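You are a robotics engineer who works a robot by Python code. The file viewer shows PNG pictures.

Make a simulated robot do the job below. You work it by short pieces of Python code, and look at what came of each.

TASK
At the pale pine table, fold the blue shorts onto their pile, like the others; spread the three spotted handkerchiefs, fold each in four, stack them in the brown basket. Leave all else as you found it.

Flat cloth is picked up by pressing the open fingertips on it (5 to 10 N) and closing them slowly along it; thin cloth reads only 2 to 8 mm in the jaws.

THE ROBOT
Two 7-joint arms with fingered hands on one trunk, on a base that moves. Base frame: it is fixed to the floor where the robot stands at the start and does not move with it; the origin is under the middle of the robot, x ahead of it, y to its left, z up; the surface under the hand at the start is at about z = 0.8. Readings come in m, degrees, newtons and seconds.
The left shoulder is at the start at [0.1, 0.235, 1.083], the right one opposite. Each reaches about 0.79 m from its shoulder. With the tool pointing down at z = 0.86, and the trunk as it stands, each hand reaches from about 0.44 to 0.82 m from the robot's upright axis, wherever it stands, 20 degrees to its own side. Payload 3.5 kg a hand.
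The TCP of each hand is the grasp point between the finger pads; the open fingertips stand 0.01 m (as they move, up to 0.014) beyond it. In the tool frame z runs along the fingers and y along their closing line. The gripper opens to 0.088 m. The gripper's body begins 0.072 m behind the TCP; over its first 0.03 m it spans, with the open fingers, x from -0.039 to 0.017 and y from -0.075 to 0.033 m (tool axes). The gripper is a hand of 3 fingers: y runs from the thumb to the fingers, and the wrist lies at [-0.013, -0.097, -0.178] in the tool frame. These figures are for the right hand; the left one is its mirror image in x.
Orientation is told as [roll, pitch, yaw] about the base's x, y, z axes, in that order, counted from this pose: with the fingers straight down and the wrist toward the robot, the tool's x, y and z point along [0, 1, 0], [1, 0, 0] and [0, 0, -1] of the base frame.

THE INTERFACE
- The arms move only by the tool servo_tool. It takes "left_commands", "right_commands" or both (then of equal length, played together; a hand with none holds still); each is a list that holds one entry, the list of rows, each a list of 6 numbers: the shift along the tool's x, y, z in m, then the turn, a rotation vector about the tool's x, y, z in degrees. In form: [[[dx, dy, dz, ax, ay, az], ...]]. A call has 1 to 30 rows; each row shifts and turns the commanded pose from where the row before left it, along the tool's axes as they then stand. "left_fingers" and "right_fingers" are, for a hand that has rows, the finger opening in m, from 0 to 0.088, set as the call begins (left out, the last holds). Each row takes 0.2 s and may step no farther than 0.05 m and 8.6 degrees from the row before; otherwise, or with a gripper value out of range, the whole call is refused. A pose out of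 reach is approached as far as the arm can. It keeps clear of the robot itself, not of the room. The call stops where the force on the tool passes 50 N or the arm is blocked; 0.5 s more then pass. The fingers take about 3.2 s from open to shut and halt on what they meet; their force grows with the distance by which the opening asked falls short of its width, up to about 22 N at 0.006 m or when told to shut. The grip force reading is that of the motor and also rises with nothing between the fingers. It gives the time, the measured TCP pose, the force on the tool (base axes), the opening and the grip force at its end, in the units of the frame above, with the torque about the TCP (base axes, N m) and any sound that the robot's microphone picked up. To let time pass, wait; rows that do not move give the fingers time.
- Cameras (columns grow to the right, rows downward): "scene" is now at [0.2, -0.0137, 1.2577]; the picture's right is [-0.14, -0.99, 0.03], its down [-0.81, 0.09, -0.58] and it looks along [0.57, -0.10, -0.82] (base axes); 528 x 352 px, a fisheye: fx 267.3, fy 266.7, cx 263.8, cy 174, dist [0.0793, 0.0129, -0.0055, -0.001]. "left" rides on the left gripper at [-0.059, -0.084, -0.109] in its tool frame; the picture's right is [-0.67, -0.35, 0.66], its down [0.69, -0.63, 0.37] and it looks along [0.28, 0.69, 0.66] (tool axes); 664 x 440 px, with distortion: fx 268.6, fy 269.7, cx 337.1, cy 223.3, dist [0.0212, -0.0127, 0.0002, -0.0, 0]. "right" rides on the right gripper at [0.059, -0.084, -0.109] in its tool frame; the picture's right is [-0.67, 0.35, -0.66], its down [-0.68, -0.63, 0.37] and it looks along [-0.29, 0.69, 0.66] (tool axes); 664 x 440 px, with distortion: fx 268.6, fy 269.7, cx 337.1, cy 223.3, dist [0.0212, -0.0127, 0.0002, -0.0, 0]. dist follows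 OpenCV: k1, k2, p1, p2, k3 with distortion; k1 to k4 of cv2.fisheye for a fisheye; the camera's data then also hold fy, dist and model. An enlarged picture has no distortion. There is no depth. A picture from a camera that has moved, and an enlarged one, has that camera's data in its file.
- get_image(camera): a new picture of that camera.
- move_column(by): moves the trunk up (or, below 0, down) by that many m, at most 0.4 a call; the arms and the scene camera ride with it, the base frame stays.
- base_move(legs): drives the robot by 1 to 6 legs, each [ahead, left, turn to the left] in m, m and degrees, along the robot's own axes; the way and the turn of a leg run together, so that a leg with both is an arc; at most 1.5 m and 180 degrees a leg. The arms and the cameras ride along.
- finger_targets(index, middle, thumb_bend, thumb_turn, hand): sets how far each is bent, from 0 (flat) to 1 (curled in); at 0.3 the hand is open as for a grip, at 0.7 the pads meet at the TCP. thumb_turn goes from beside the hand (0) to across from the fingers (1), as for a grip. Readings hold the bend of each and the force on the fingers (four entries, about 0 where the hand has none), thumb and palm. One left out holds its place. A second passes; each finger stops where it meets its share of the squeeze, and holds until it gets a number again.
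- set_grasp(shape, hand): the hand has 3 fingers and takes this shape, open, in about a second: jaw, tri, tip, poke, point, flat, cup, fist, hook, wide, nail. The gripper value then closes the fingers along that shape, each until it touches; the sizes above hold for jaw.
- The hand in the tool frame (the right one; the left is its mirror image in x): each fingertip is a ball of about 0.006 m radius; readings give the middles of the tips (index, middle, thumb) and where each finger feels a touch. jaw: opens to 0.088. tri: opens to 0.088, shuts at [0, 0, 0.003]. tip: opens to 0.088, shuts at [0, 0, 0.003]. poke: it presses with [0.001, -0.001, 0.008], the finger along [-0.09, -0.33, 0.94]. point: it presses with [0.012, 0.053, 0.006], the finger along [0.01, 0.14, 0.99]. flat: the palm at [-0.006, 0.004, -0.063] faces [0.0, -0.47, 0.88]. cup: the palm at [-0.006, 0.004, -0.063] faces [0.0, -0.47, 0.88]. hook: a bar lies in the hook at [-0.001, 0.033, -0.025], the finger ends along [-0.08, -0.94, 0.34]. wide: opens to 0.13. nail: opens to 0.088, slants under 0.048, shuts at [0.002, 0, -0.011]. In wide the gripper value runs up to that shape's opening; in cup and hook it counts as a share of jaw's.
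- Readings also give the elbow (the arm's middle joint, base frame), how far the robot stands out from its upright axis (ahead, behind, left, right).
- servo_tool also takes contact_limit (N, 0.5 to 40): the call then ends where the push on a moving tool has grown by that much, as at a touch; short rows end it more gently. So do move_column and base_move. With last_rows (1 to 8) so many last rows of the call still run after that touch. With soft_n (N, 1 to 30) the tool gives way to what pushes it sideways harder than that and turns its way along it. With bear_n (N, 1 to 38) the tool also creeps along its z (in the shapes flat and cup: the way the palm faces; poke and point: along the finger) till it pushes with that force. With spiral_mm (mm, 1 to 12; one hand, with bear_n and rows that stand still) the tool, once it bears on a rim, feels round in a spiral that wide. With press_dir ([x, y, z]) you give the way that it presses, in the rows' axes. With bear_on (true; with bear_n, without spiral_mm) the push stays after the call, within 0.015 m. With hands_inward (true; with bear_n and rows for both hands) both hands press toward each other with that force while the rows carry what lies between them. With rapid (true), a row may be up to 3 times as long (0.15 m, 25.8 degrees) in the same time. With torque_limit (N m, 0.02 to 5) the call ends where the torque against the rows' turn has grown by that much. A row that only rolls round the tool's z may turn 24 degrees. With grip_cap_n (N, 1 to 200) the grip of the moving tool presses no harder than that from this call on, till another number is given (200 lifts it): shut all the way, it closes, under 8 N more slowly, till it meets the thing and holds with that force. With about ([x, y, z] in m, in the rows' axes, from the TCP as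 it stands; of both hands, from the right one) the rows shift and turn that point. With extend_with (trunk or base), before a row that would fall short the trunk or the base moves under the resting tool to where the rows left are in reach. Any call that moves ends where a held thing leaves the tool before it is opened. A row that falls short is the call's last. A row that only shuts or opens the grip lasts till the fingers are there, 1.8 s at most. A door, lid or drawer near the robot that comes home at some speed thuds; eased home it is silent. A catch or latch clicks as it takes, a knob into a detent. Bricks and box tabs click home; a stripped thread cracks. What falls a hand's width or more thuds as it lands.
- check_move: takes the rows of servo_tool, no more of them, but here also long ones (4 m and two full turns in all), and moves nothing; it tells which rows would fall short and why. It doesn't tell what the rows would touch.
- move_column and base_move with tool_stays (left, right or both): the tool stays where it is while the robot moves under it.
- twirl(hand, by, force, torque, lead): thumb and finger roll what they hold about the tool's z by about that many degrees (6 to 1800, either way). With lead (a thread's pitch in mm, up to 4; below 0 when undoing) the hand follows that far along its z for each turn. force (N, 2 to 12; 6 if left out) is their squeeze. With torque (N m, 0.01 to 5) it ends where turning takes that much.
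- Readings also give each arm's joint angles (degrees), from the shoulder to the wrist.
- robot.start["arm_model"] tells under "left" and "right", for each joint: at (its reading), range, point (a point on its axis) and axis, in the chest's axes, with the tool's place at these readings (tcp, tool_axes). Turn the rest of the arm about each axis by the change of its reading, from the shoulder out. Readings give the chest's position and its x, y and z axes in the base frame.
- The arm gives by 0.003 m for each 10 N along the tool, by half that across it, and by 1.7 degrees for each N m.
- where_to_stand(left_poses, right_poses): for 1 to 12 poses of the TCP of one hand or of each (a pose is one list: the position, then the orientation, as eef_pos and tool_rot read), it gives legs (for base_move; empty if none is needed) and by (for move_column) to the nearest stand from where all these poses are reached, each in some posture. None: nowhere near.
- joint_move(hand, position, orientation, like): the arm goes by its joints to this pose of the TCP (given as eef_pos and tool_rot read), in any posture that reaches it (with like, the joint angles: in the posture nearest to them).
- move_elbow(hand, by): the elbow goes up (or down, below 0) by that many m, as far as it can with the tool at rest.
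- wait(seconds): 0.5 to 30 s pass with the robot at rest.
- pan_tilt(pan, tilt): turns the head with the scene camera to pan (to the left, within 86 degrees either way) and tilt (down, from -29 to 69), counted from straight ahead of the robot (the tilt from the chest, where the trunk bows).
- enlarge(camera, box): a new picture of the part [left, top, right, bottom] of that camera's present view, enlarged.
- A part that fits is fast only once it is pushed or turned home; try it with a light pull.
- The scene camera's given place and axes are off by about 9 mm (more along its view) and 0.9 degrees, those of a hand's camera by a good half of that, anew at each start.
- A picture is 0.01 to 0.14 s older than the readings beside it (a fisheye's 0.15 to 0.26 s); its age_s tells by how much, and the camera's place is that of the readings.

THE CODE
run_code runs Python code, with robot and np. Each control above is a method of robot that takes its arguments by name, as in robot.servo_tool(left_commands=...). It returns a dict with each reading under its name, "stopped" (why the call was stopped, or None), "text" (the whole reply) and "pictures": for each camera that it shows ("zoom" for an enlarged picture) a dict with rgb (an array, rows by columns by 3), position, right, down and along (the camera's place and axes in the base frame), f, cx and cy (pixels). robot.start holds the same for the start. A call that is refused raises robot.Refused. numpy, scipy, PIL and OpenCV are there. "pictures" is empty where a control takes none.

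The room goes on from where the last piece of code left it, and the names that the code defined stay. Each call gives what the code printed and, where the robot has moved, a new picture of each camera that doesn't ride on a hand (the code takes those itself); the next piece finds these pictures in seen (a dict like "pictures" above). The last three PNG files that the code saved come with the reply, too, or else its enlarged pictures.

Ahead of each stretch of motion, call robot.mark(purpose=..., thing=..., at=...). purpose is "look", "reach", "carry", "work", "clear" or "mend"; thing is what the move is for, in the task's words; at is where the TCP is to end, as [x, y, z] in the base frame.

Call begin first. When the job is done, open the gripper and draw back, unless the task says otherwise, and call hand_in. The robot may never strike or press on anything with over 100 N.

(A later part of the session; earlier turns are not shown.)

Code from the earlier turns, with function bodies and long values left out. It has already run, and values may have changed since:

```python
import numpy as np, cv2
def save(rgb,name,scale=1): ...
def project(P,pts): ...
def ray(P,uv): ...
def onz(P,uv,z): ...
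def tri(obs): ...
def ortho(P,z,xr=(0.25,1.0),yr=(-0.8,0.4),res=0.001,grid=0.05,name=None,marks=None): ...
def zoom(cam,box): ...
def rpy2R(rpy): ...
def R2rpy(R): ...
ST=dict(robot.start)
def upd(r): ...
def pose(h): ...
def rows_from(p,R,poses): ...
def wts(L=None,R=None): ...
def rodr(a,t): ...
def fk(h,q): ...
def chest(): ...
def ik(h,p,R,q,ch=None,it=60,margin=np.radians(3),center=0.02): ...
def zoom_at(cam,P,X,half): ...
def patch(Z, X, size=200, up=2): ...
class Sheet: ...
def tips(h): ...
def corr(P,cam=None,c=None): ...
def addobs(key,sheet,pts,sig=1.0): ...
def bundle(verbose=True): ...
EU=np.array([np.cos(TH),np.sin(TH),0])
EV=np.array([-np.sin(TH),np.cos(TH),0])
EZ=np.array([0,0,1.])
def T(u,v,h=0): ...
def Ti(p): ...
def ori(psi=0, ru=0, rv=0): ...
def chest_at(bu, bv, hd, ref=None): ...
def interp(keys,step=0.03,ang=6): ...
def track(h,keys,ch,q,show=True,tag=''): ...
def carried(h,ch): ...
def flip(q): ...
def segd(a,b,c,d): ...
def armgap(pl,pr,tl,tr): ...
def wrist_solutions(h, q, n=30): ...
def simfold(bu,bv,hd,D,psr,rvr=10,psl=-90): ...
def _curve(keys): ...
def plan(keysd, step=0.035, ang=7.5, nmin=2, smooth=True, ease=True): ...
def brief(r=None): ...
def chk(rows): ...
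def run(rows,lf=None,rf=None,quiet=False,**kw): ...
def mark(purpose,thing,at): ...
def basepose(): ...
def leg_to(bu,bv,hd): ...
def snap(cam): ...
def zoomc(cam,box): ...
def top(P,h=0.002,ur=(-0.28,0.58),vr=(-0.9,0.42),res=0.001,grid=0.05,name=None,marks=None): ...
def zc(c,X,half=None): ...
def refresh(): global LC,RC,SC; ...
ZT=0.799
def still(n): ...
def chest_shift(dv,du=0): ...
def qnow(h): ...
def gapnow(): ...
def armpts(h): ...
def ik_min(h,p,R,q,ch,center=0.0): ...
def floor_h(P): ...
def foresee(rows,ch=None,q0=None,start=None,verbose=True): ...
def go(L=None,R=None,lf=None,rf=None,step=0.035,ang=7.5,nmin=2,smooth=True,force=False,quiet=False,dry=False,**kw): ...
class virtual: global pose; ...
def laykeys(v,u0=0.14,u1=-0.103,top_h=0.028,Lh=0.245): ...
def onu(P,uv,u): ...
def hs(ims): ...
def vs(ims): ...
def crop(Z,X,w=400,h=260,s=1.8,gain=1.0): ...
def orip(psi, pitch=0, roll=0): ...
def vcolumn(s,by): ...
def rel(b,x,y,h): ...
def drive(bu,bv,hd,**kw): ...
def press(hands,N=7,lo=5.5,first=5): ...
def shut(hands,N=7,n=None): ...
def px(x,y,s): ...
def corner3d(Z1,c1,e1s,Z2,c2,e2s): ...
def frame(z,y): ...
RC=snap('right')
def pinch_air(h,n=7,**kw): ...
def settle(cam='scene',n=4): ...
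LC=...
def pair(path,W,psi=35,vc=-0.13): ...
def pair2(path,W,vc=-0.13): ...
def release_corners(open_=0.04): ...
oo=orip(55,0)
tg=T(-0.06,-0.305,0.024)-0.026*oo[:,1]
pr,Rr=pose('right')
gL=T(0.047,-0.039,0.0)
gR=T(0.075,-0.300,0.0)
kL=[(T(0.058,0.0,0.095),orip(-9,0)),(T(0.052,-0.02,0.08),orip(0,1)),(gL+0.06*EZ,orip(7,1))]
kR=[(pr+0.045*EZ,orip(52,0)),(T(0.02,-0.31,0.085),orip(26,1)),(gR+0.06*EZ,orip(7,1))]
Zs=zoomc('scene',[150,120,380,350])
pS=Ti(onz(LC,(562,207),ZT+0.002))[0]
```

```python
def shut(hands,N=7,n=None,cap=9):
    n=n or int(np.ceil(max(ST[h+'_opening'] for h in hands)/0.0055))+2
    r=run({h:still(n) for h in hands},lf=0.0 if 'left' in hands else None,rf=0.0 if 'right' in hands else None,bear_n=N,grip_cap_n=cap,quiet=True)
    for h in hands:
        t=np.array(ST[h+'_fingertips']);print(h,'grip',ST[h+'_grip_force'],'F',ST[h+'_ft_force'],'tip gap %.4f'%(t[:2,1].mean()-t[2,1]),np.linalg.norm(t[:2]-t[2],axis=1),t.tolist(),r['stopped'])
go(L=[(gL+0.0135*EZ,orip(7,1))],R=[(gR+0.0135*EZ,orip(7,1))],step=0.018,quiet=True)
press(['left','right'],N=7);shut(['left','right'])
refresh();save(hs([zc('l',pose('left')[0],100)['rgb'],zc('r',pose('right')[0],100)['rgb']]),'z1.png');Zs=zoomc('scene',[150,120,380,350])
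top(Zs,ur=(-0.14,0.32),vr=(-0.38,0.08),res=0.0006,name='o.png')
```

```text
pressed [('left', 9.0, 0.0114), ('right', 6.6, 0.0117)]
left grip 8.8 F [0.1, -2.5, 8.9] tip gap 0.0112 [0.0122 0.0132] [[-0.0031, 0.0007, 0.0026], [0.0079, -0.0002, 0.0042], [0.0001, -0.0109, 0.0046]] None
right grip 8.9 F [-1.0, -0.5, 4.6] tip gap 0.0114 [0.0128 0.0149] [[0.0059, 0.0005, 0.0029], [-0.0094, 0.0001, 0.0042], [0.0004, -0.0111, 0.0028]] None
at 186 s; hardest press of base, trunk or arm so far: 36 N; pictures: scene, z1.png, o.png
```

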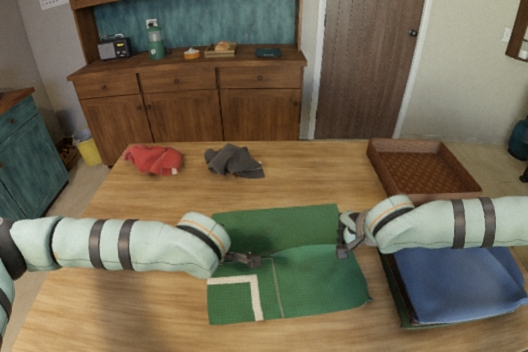

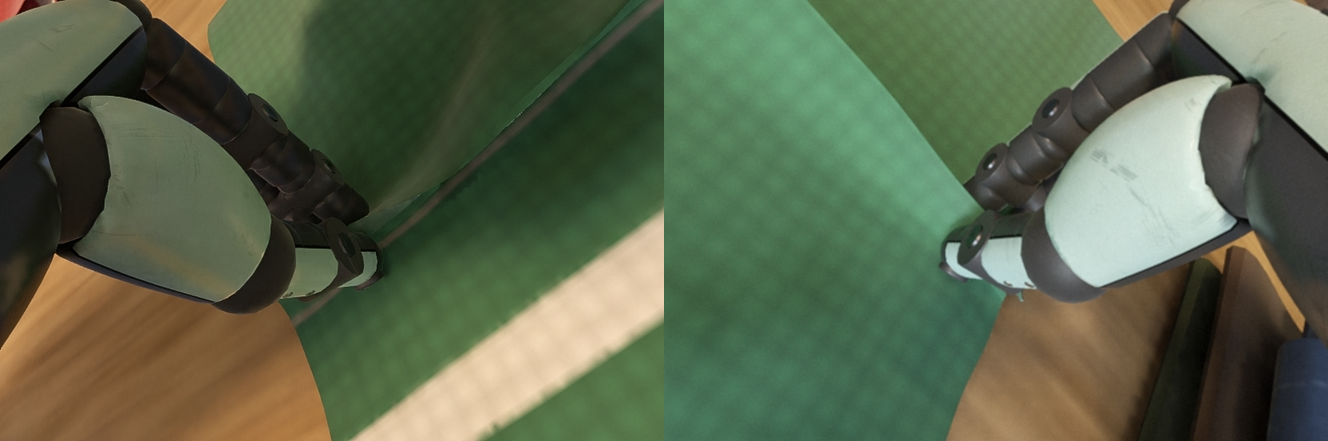

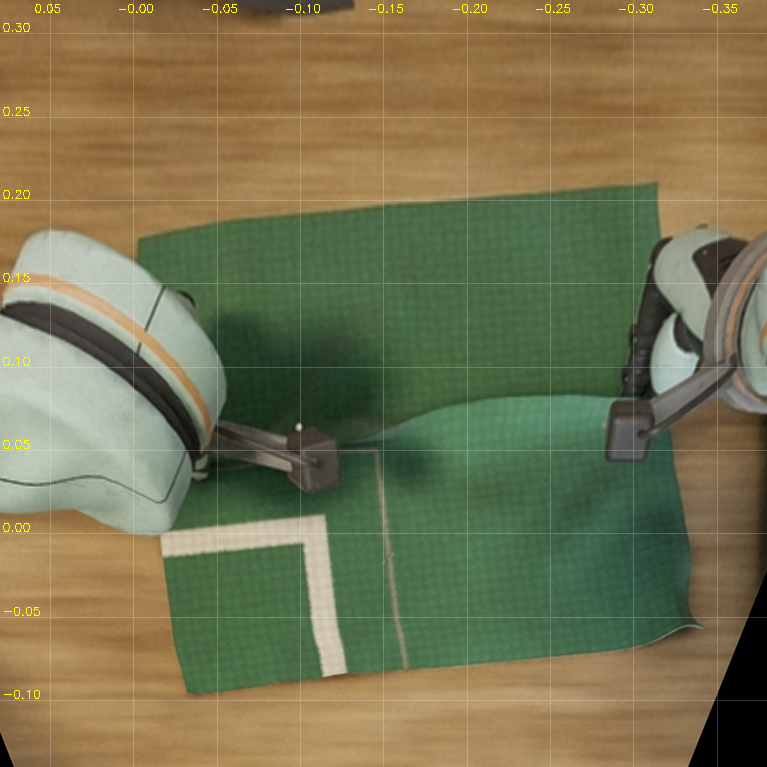

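```python
W=np.linalg.norm(pose('left')[0]-pose('right')[0])+0.002;print(W)
def pair3(path,W,vc):
    # rows: u, h, heading of the fold line, pitch
    L=[];R_=[]
    for u,h,hd,pt in path:
        a=np.radians(hd);d=W/2*(-np.sin(a)*EU+np.cos(a)*EV);c=T(u,vc,h);L.append((c+d,orip(hd,pt)));R_.append((c-d,orip(hd,pt)))
    return L,R_
kL,kR=pair3([(0.065,0.08,6,3),(0.11,0.165,3,8),(0.185,0.175,0,12)],W,-0.165)
mark('work','green handkerchief',kR[-1][0])
go(L=kL,R=kR,step=0.022)
refresh();save(hs([LC['rgb'],RC['rgb']]),'z1.png');Zs=zoomc('scene',[170,80,400,310]);save(Zs['rgb'],'z2.png',1.7)
```

```text
0.26422478906464963
l uvh [ 0.1851 -0.0327  0.1715] rpy [  0.2 -12.    0.1] F [-0.9, 3.0, -1.1] open 0.0 grip 9.0 ff [0.0, 0.1, 0.1, 0.0, 0.1, 0.0] q [ 94  48 -63  92  73 -91  93]
r uvh [ 0.1853 -0.2963  0.1719] rpy [ -0.5 -12.2   0.2] F [-2.7, 1.5, 0.2] open 0.0 grip 9.1 ff [0.0, 0.0, 0.1, 0.1, 0.0, 0.0] q [106  62 -84  96  76 -70  90]
t 189.5 base [0.0842, -0.1306, -7.5] chest [0.1305, -0.1392, 1.0769]
   left joints allow a turn about the tool's z of : [110.0, -70.0]
   right joints allow a turn about the tool's z of : [100.0, -110.0]
   hardest press of base, trunk or arm so far : 36 N
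   stops so far : 2
at 190 s; hardest press of base, trunk or arm so far: 36 N; pictures: scene, z1.png, z2.png
```

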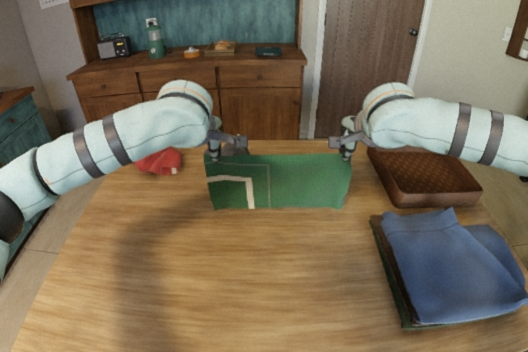

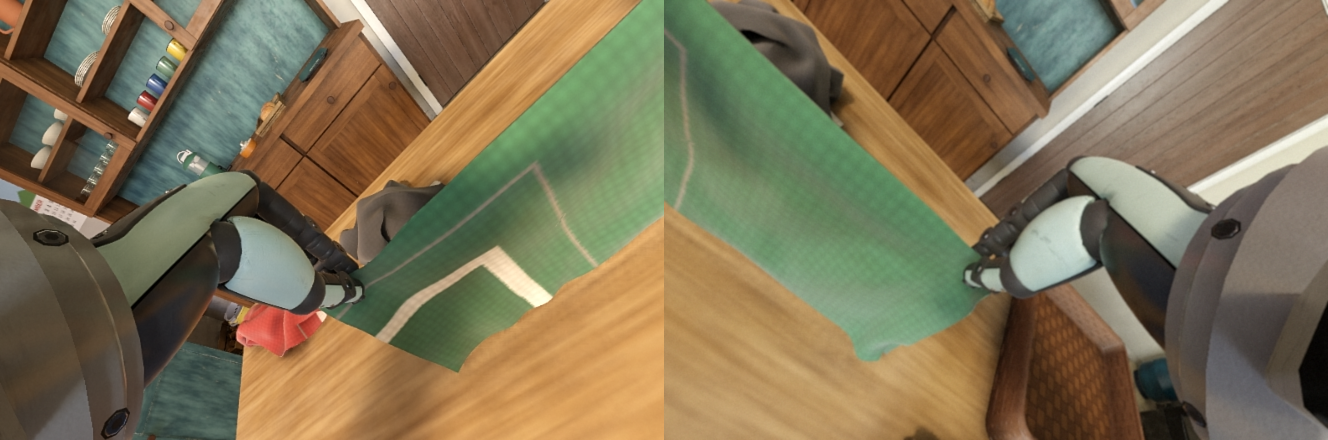

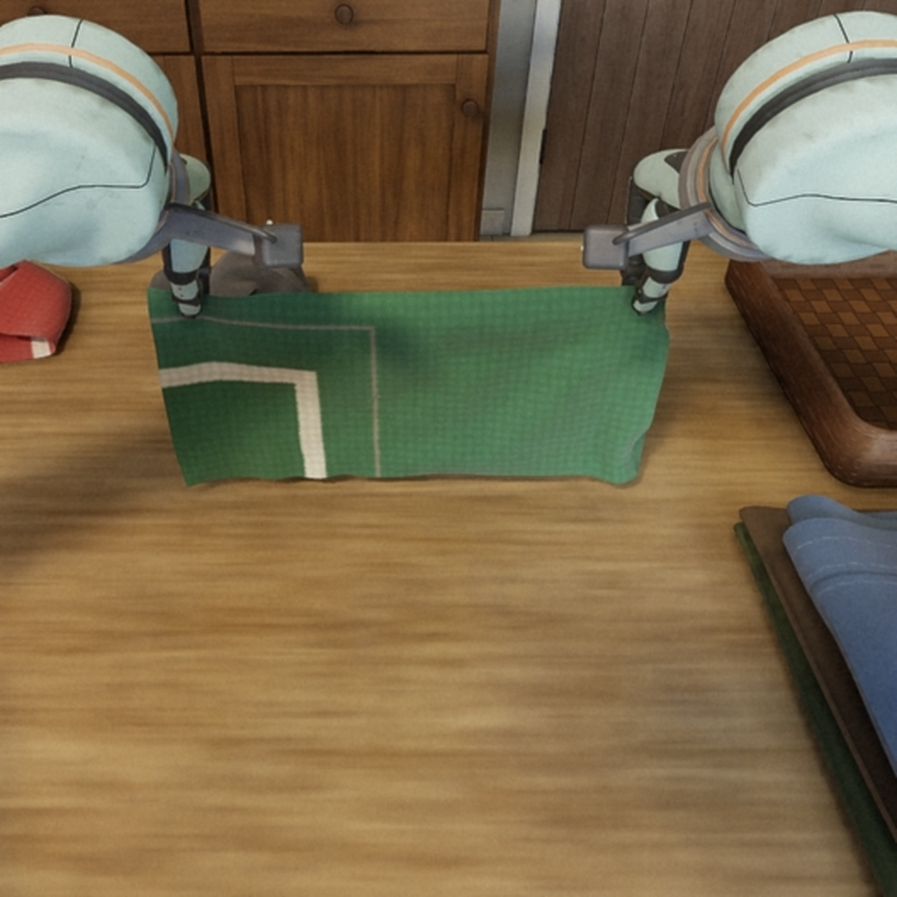

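```python
kL,kR=pair3([(0.175,0.143,0,12),(0.125,0.11,0,13),(0.06,0.055,0,15),(0.025,0.019,0,15)],W,-0.165)
mark('work','green handkerchief',kR[-1][0])
go(L=kL,R=kR,step=0.018,quiet=True)
mark('clear','green handkerchief',kR[-1][0]+0.05*EZ)
pl,Rl=pose('left');pr,Rr=pose('right')
go(L=[(pl+0.004*EZ-0.006*EU,Rl)],R=[(pr+0.004*EZ-0.006*EU,Rr)],lf=0.035,rf=0.035,nmin=5)
refresh();save(hs([zc('l',pose('left')[0],100)['rgb'],zc('r',pose('right')[0],100)['rgb']]),'z1.png');Zs=zoomc('scene',[170,120,400,350])
top(Zs,ur=(-0.08,0.26),vr=(-0.38,0.04),res=0.0006,name='o.png')
```

```text
l uvh [ 0.0197 -0.033   0.0229] rpy [  0.  -15.    0.1] F [-1.3, -0.4, -0.6] open 0.0344 grip 0.1 ff [0.0, 0.0, 0.0, 0.0, 0.0, 0.0] q [  73   51  -73  128   52 -110  129]
r uvh [ 0.0187 -0.2966  0.0237] rpy [  0.3 -14.9   0.1] F [-0.3, 0.8, -0.7] open 0.0342 grip 0.0 ff [0.0, 0.1, 0.0, 0.1, 0.0, 0.1] q [ 86  68 -91 133  45 -89 130]
t 196.3 base [0.0842, -0.1306, -7.5] chest [0.13, -0.1392, 1.0759]
   left joints allow a turn about the tool's z of : [70.0, -30.0]
   right joints allow a turn about the tool's z of : [30.0, -80.0]
   hardest press of base, trunk or arm so far : 36 N
   stops so far : 2
at 196 s; hardest press of base, trunk or arm so far: 36 N; pictures: scene, z1.png, o.png
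```

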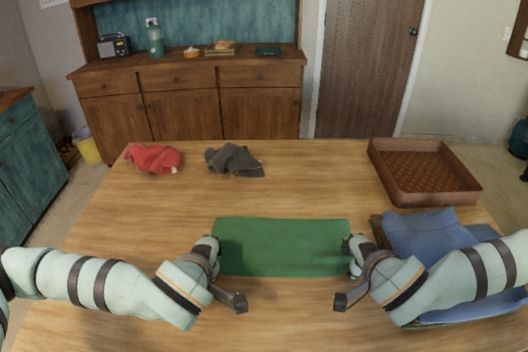

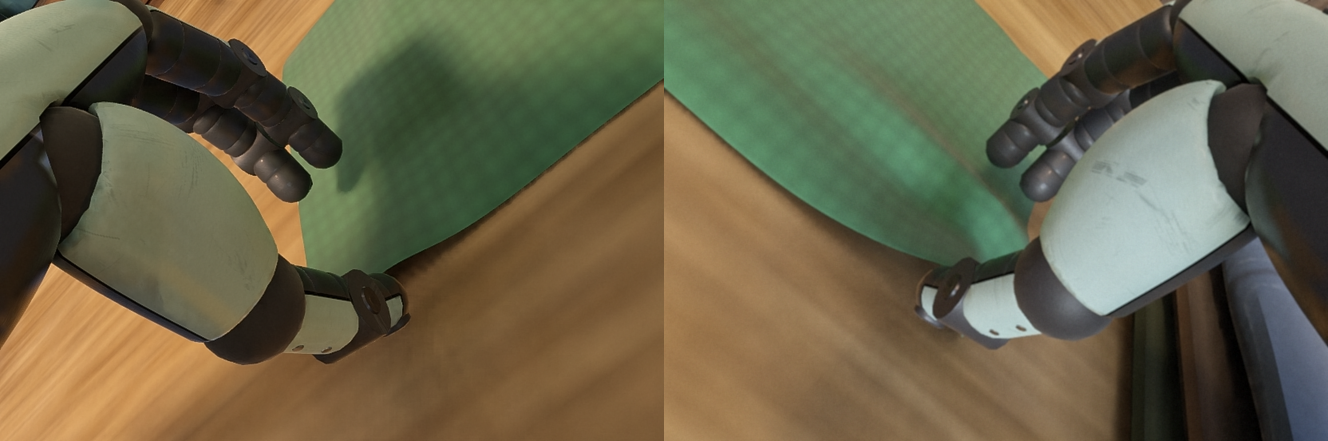

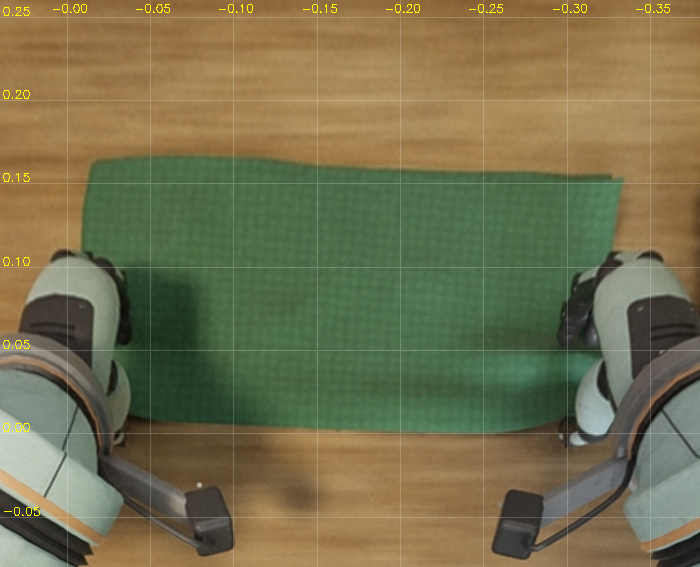

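```python
pl,Rl=pose('left');pr,Rr=pose('right')
g2=T(0.081,-0.1665,0);o2=orip(88,1)
kL=[(pl+0.05*EZ+0.005*EU,orip(-2,8)),(T(0.06,0.05,0.13),orip(-10,8)),(T(0.10,0.10,0.15),orip(-12,10))]
kR=[(pr+0.05*EZ+0.005*EU,orip(8,8)),(T(0.06,-0.225,0.09),orip(50,3)),(g2+0.06*EZ,o2)]
bB=(-0.457,-0.345,0)
def basket_path(h0,uc=0.31,vc=-0.595):
    return [(T(uc+0.088,vc,0.225),orip(0,36)),(T(uc+0.088,vc,h0+0.142),orip(0,34)),(T(uc+0.04,vc,h0+0.108),orip(0,27)),(T(uc-0.025,vc,h0+0.055),orip(0,15)),(T(uc-0.058,vc,h0+0.02),orip(0,8))]
V=virtual();V.go(L=kL,R=kR);V.go(R=[(g2+0.012*EZ,o2)]);V.go(R=[(g2+0.12*EZ,orip(80,3)),(T(0.14,-0.27,0.235),orip(35,15))]);V.base(*bB);print(Ti(V.p['right'][0]))
kB=basket_path(0.008);V.go(R=kB[:1]);V.go(R=kB[1:])
V.go(L=[(T(0.345,-0.09,0.02),orip(5,16))])
```

```text
foresee {'left': {'arm': 0.18, 'cam': 0.116, 'err': np.float64(0.0), 'q': [75, 78, -53, 115, 78, -71, 71], 'elb': [-0.21, 0.35, 0.29]}, 'right': {'arm': 0.139, 'cam': 0.118, 'err': np.float64(0.0), 'q': [93, 47, -78, 80, 134, -61, -29], 'elb': [-0.1, -0.48, 0.28]}} gap 0.104
foresee {'left': {'arm': 0.287, 'cam': 0.243, 'err': np.float64(0.0), 'q': [75, 78, -53, 115, 78, -71, 71], 'elb': [-0.21, 0.35, 0.29]}, 'right': {'arm': 0.148, 'cam': 0.12, 'err': np.float64(0.0), 'q': [89, 44, -79, 78, 131, -58, -33], 'elb': [-0.1, -0.47, 0.25]}} gap 0.223
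foresee {'left': {'arm': 0.287, 'cam': 0.243, 'err': np.float64(0.0), 'q': [75, 78, -53, 115, 78, -71, 71], 'elb': [-0.21, 0.35, 0.29]}, 'right': {'arm': 0.155, 'cam': 0.127, 'err': np.float64(0.0), 'q': [115, 72, -91, 99, 102, -41, 34], 'elb': [-0.18, -0.56, 0.39]}} gap 0.201
[ 0.1724 -0.4855  0.235 ]
foresee {'left': {'arm': 0.285, 'cam': 0.243, 'err': np.float64(0.0), 'q': [75, 78, -53, 115, 78, -71, 71], 'elb': [-0.18, 0.14, 0.29]}, 'right': {'arm': 0.242, 'cam': 0.194, 'err': np.float64(0.0), 'q': [104, 46, -90, 43, 60, -26, 63], 'elb': [-0.06, -0.67, 0.32]}} gap 0.314
foresee {'left': {'arm': 0.285, 'cam': 0.243, 'err': np.float64(0.0), 'q': [75, 78, -53, 115, 78, -71, 71], 'elb': [-0.18, 0.14, 0.29]}, 'right': {'arm': 0.121, 'cam': 0.054, 'err': np.float64(0.0), 'q': [94, 59, -94, 78, 67, -45, 77], 'elb': [-0.1, -0.75, 0.29]}} gap 0.369
foresee {'left': {'arm': 0.164, 'cam': 0.102, 'err': np.float64(0.0), 'q': [80, 38, -59, 43, 54, -44, 54], 'elb': [-0.07, -0.02, 0.21]}, 'right': {'arm': 0.121, 'cam': 0.054, 'err': np.float64(0.0), 'q': [94, 59, -94, 78, 67, -45, 77], 'elb': [-0.1, -0.75, 0.29]}} gap 0.336
at 196 s; hardest press of base, trunk or arm so far: 36 N; pictures: none, as the robot has not moved
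```

```python
mark('reach','green handkerchief',g2+0.012*EZ)
go(L=kL,R=kR,rf=0.048,step=0.035)
refresh();Zs=zoomc('scene',[170,120,400,350]);kw=dict(h=0.003,ur=(-0.04,0.22),vr=(-0.36,0.03),res=0.0006,marks=[Ti(g2)])
save(vs([top(Zs,**kw),top(RC,**kw)]),'o.png');save(hs([LC['rgb'],RC['rgb']]),'z1.png')
```

```text
l uvh [0.1002 0.1004 0.1501] rpy [  0.  -10.  -12.2] F [-0.1, 1.0, -1.7] open 0.0346 grip 0.0 ff [0.0, 0.0, 0.0, 0.0, 0.0, 0.0] q [ 76  79 -53 116  78 -71  71]
r uvh [ 0.081  -0.166   0.0598] rpy [ 0.  -1.  87.8] F [-3.1, 0.1, 1.6] open 0.0454 grip 0.1 ff [0.0, 0.0, 0.0, 0.0, 0.1, 0.0] q [ 93  47 -77  82 132 -62 -28]
t 200.3 base [0.0842, -0.1306, -7.5] chest [0.1304, -0.1382, 1.0766]
   left joints allow a turn about the tool's z of : [120.0, -70.0]
   right joints allow a turn about the tool's z of : [30.0, -70.0]
   hardest press of base, trunk or arm so far : 36 N
   stops so far : 2
at 200 s; hardest press of base, trunk or arm so far: 36 N; pictures: scene, o.png, z1.png
```

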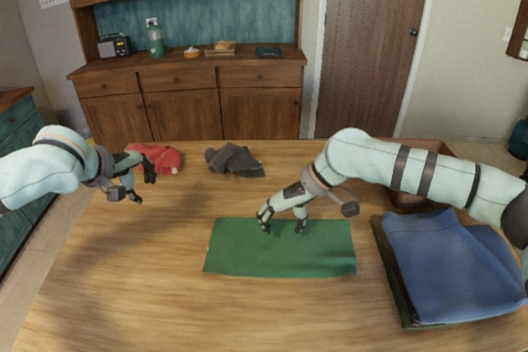

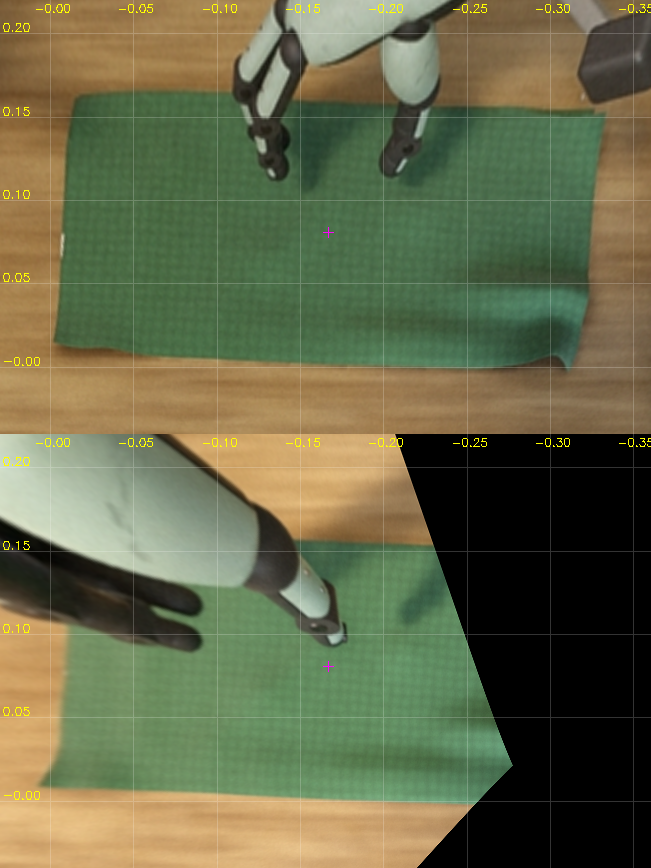

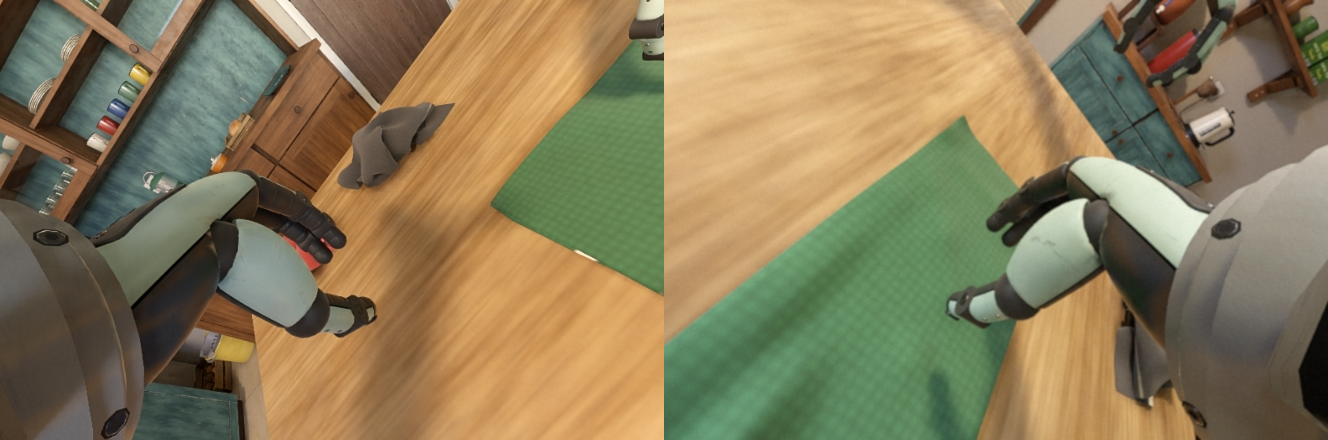

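```python
g2=T(0.081,-0.165,0)
go(R=[(g2+0.0145*EZ,o2)],step=0.018,quiet=True)
press(['right'],N=8,lo=6.5);shut(['right'],N=8,cap=10)
refresh();a=RC['rgb'];b=zoomc('scene',[180,140,380,320])['rgb']
mark('carry','green handkerchief',T(0.14,-0.27,0.235))
go(R=[(g2+0.10*EZ,orip(86,2))],step=0.016)
refresh();save(vs([hs([a,b]),hs([RC['rgb'],zoomc('scene',[180,110,380,310])['rgb']])]),'z1.png')
```

```text
pressed [('right', 6.9, 0.0112)]
right grip 9.6 F [-0.6, -0.3, 9.3] tip gap 0.0096 [0.0124 0.0124] [[0.008, -0.0008, 0.0016], [-0.0076, -0.0008, 0.0033], [0.0003, -0.0104, 0.0032]] None
l uvh [0.0999 0.1001 0.15  ] rpy [  0.  -10.  -12.2] F [0.5, 1.3, -1.9] open 0.0346 grip 0.1 ff [0.0, 0.1, 0.1, 0.1, 0.1, 0.1] q [ 76  79 -53 116  78 -71  71]
r uvh [ 0.0809 -0.1651  0.0972] rpy [ 0.  -1.8 86.4] F [-0.4, 0.5, -1.5] open 0.0 grip 9.8 ff [0.1, 0.1, 0.0, 0.1, 0.0, 0.1] q [ 96  49 -76  84 134 -63 -24]
t 209.1 base [0.0842, -0.1306, -7.5] chest [0.1304, -0.1382, 1.0764]
   right joints allow a turn about the tool's z of : [170.0, -70.0]
   hardest press of base, trunk or arm so far : 36 N
   stops so far : 2
at 209 s; hardest press of base, trunk or arm so far: 36 N; pictures: scene, z1.png
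```

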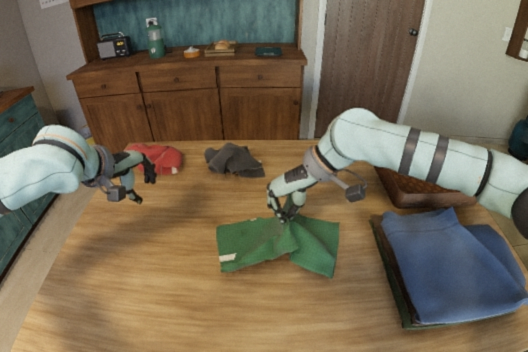

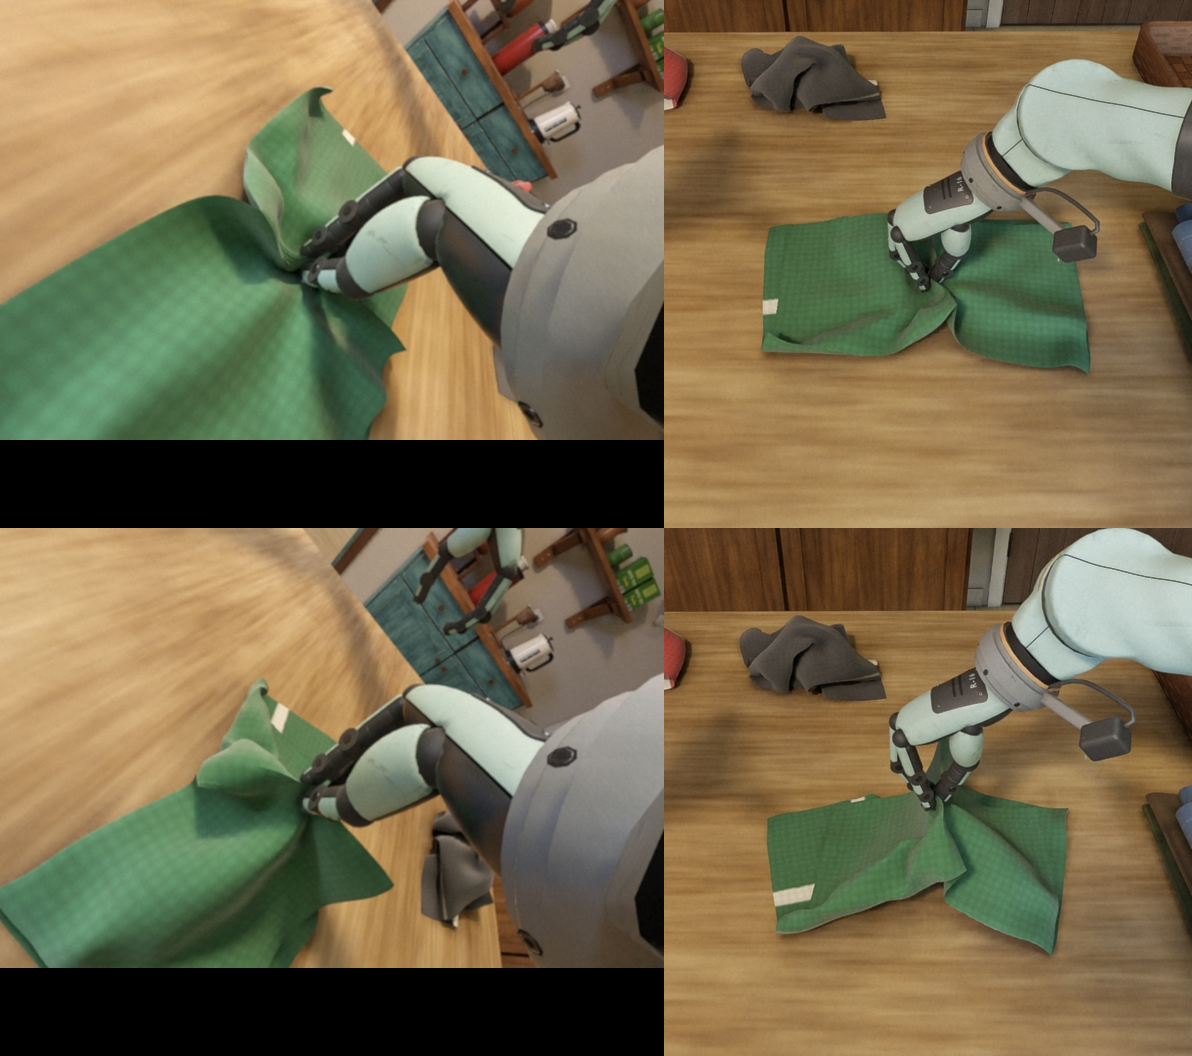

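```python
X=T(0.081,-0.165,0.05)
save(hs([zoomc('scene',[210,185,350,300])['rgb'],zc('l',X,130)['rgb']]),'z1.png',1.3)
save(hs([LC['rgb'],zoomc('right',[150,120,450,400])['rgb']]),'z2.png')
print(ST['right_fingertips'])
```

```text
[[0.008, -0.0011, 0.003], [-0.0076, -0.0008, 0.0033], [0.0, -0.0089, 0.0032]]
at 209 s; hardest press of base, trunk or arm so far: 36 N; pictures: z1.png, z2.png
```

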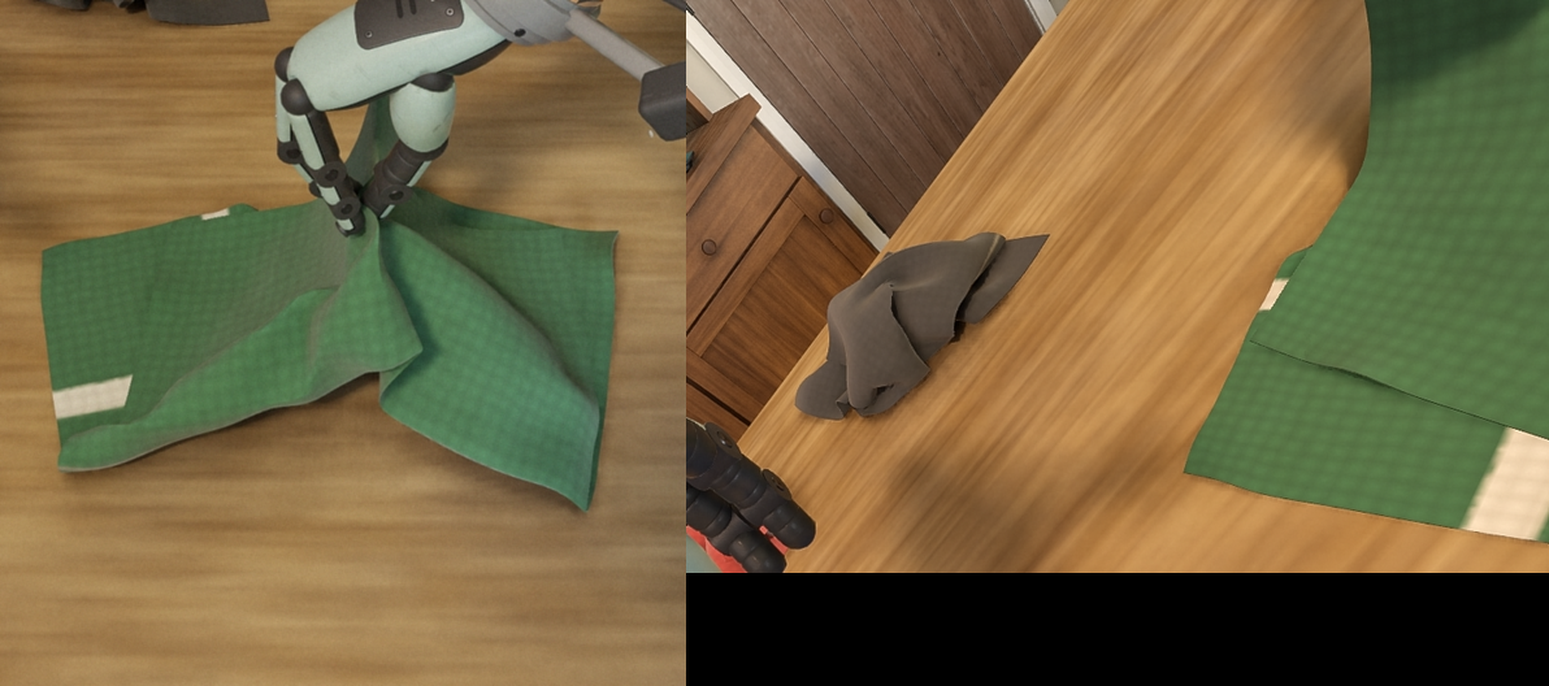

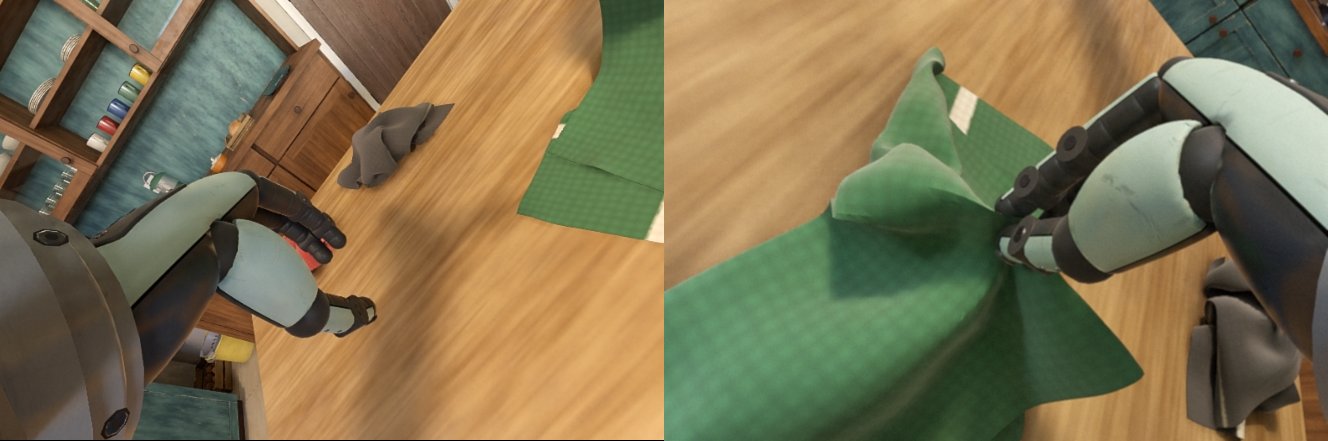

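```python
mark('mend','green handkerchief',g2+0.012*EZ)
go(R=[(g2+0.014*EZ+0.004*EV,orip(87.6,0))],step=0.014,quiet=True)
refresh();a=zoomc('scene',[180,150,380,310])['rgb']
r=run({'right':still(12)},rf=0.066,bear_n=4,quiet=True)
refresh();b=zoomc('scene',[180,150,380,310])['rgb']
pr,Rr=pose('right');go(R=[(pr+0.04*EZ,Rr),(T(0.08,-0.24,0.11),orip(60,4))],step=0.03)
refresh();Zs=zoomc('scene',[180,150,380,310]);save(hs([a,b,Zs['rgb']]),'z1.png')
kw=dict(h=0.003,ur=(-0.04,0.22),vr=(-0.36,0.03),res=0.0005);top(Zs,name='o.png',**kw);save(hs([LC['rgb'],RC['rgb']]),'z2.png')
```

```text
l uvh [0.1002 0.0998 0.1496] rpy [  0.  -10.  -12.2] F [0.7, 1.2, -0.5] open 0.0346 grip 0.1 ff [0.0, 0.0, 0.1, 0.0, 0.0, 0.0] q [ 76  79 -53 116  78 -71  71]
r uvh [ 0.0803 -0.2404  0.1087] rpy [ 0.  -3.8 59.9] F [-1.1, 1.6, 0.0] open 0.0657 grip 0.1 ff [0.0, 0.0, 0.0, 0.0, 0.0, 0.2] q [ 98  67 -84 101 114 -46   3]
t 216.5 base [0.0842, -0.1306, -7.5] chest [0.13, -0.1384, 1.0774]
   right joints allow a turn about the tool's z of : [150.0, -80.0]
   hardest press of base, trunk or arm so far : 36 N
   stops so far : 2
at 216 s; hardest press of base, trunk or arm so far: 36 N; pictures: scene, z1.png, o.png, z2.png
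```

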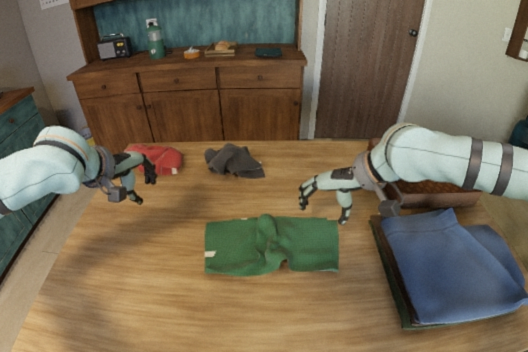

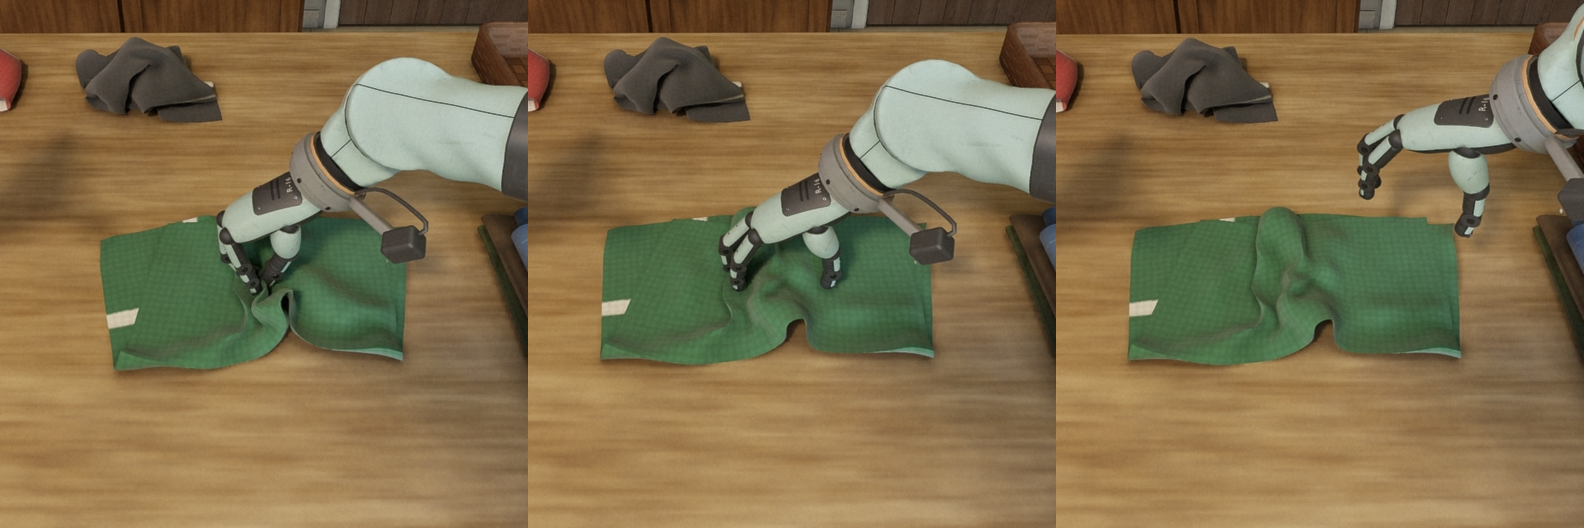

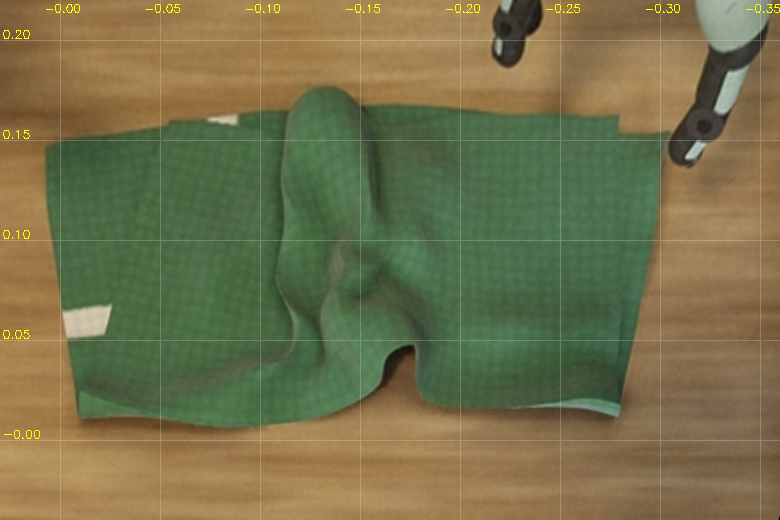

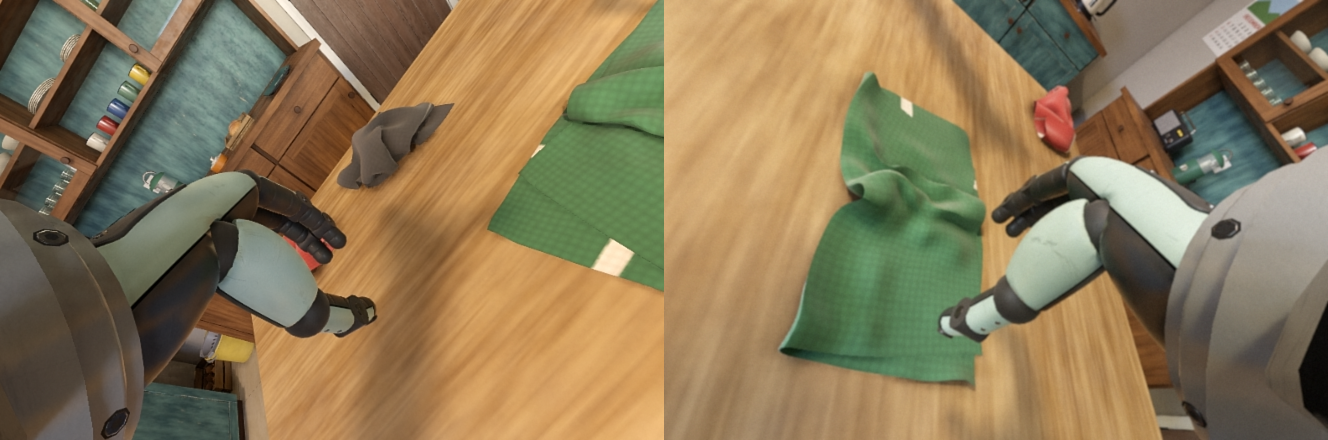

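```python
def basket_fold(h0,W,uc=0.305,vc=-0.585,Ls=0.297):
    ue=uc-0.078
    path=[(ue-0.01,h0+Ls+0.075,32,45),(ue,h0+Ls+0.005,32,48),(ue+0.06,h0+Ls-0.055,30,52),(ue+0.125,h0+0.165,28,52),(ue+0.085,h0+0.10,32,32),(ue+0.018,h0+0.02,35,12)]
    return pair2(path,W,vc)
for b,col in[((-0.457,-0.51,0),0),((-0.457,-0.51,0),-0.05),((-0.46,-0.50,-5),0)]:
    print(b,col);V=virtual()
    V.go(*pair2([(0.12,0.385,35,55)],0.118,-0.17),verbose=False);V.base(*b)
    if col: V.column(col)
    kL,kR=basket_fold(0.008,0.118);V.go(L=kL[:1],R=kR[:1]);V.go(L=kL[1:4],R=kR[1:4]);V.go(L=kL[4:],R=kR[4:])
```

```text
(-0.457, -0.51, 0) 0
foresee {'left': {'arm': 0.289, 'cam': 0.325, 'err': np.float64(0.0), 'q': [100, 45, -50, 90, 57, -55, 62], 'elb': [-0.07, -0.18, 0.32]}, 'right': {'arm': 0.358, 'cam': 0.325, 'err': np.float64(0.0), 'q': [106, 73, -70, 96, 72, -29, 49], 'elb': [-0.15, -0.95, 0.38]}} gap 0.082
foresee {'left': {'arm': 0.135, 'cam': 0.104, 'err': np.float64(0.0), 'q': [83, 21, -47, 49, 6, -12, 60], 'elb': [-0.06, -0.27, 0.2]}, 'right': {'arm': 0.136, 'cam': 0.104, 'err': np.float64(0.0), 'q': [79, 43, -55, 59, 20, -2, 55], 'elb': [-0.08, -0.86, 0.21]}} gap 0.082
foresee {'left': {'arm': 0.112, 'cam': 0.047, 'err': np.float64(0.0), 'q': [102, 30, -101, 62, 81, -25, 45], 'elb': [-0.05, -0.26, 0.29]}, 'right': {'arm': 0.112, 'cam': 0.047, 'err': np.float64(0.0), 'q': [115, 43, -134, 72, 46, 6, 80], 'elb': [-0.07, -0.82, 0.36]}} gap 0.068
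(-0.457, -0.51, 0) -0.05
foresee {'left': {'arm': 0.24, 'cam': 0.292, 'err': np.float64(0.0), 'q': [109, 46, -48, 88, 64, -61, 60], 'elb': [-0.05, -0.19, 0.3]}, 'right': {'arm': 0.324, 'cam': 0.292, 'err': np.float64(0.0), 'q': [114, 75, -66, 94, 84, -37, 43], 'elb': [-0.13, -0.95, 0.34]}} gap 0.082
foresee {'left': {'arm': 0.127, 'cam': 0.104, 'err': np.float64(0.0), 'q': [89, 28, -49, 60, 17, -22, 60], 'elb': [-0.04, -0.24, 0.17]}, 'right': {'arm': 0.134, 'cam': 0.104, 'err': np.float64(0.0), 'q': [86, 51, -57, 68, 30, -9, 54], 'elb': [-0.07, -0.89, 0.19]}} gap 0.082
foresee {'left': {'arm': 0.112, 'cam': 0.047, 'err': np.float64(0.0), 'q': [99, 37, -79, 72, 76, -45, 47], 'elb': [-0.04, -0.22, 0.22]}, 'right': {'arm': 0.112, 'cam': 0.047, 'err': np.float64(0.0), 'q': [130, 45, -144, 81, 61, 8, 70], 'elb': [-0.07, -0.81, 0.36]}} gap 0.068
(-0.46, -0.5, -5) 0
foresee {'left': {'arm': 0.289, 'cam': 0.325, 'err': np.float64(0.0), 'q': [97, 51, -48, 94, 57, -58, 65], 'elb': [-0.05, -0.18, 0.32]}, 'right': {'arm': 0.406, 'cam': 0.325, 'err': np.float64(0.0), 'q': [110, 66, -74, 89, 77, -25, 42], 'elb': [-0.16, -0.93, 0.38]}} gap 0.082
foresee {'left': {'arm': 0.133, 'cam': 0.104, 'err': np.float64(0.0), 'q': [79, 29, -45, 57, 4, -18, 66], 'elb': [-0.05, -0.25, 0.19]}, 'right': {'arm': 0.136, 'cam': 0.104, 'err': np.float64(0.0), 'q': [88, 35, -67, 46, 31, 7, 47], 'elb': [-0.09, -0.84, 0.24]}} gap 0.082
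foresee {'left': {'arm': 0.112, 'cam': 0.047, 'err': np.float64(0.0), 'q': [95, 38, -89, 69, 71, -34, 50], 'elb': [-0.04, -0.23, 0.26]}, 'right': {'arm': 0.112, 'cam': 0.047, 'err': np.float64(0.0), 'q': [115, 33, -138, 63, 39, 13, 88], 'elb': [-0.08, -0.79, 0.35]}} gap 0.068
at 216 s; hardest press of base, trunk or arm so far: 36 N; pictures: none, as the robot has not moved
```

```python
X=T(0.015,-0.03,0.008)
zs=zc('s',X,44);zr=zc('r',X,56);save(hs([crop(zs,X,300,220,2.4),crop(zr,X,400,293,1.8)]),'z1.png')
X2=T(0.015,-0.26,0.008)
save(hs([crop(zc('s',X2,44),X2,300,220,2.4),zc('r',X2,70)['rgb']]),'z2.png')
print(project(zs,X),project(zr,X))
```

```text
[[278.8092 242.9768]] [[330.5846 221.2192]]
at 216 s; hardest press of base, trunk or arm so far: 36 N; pictures: z1.png, z2.png
```

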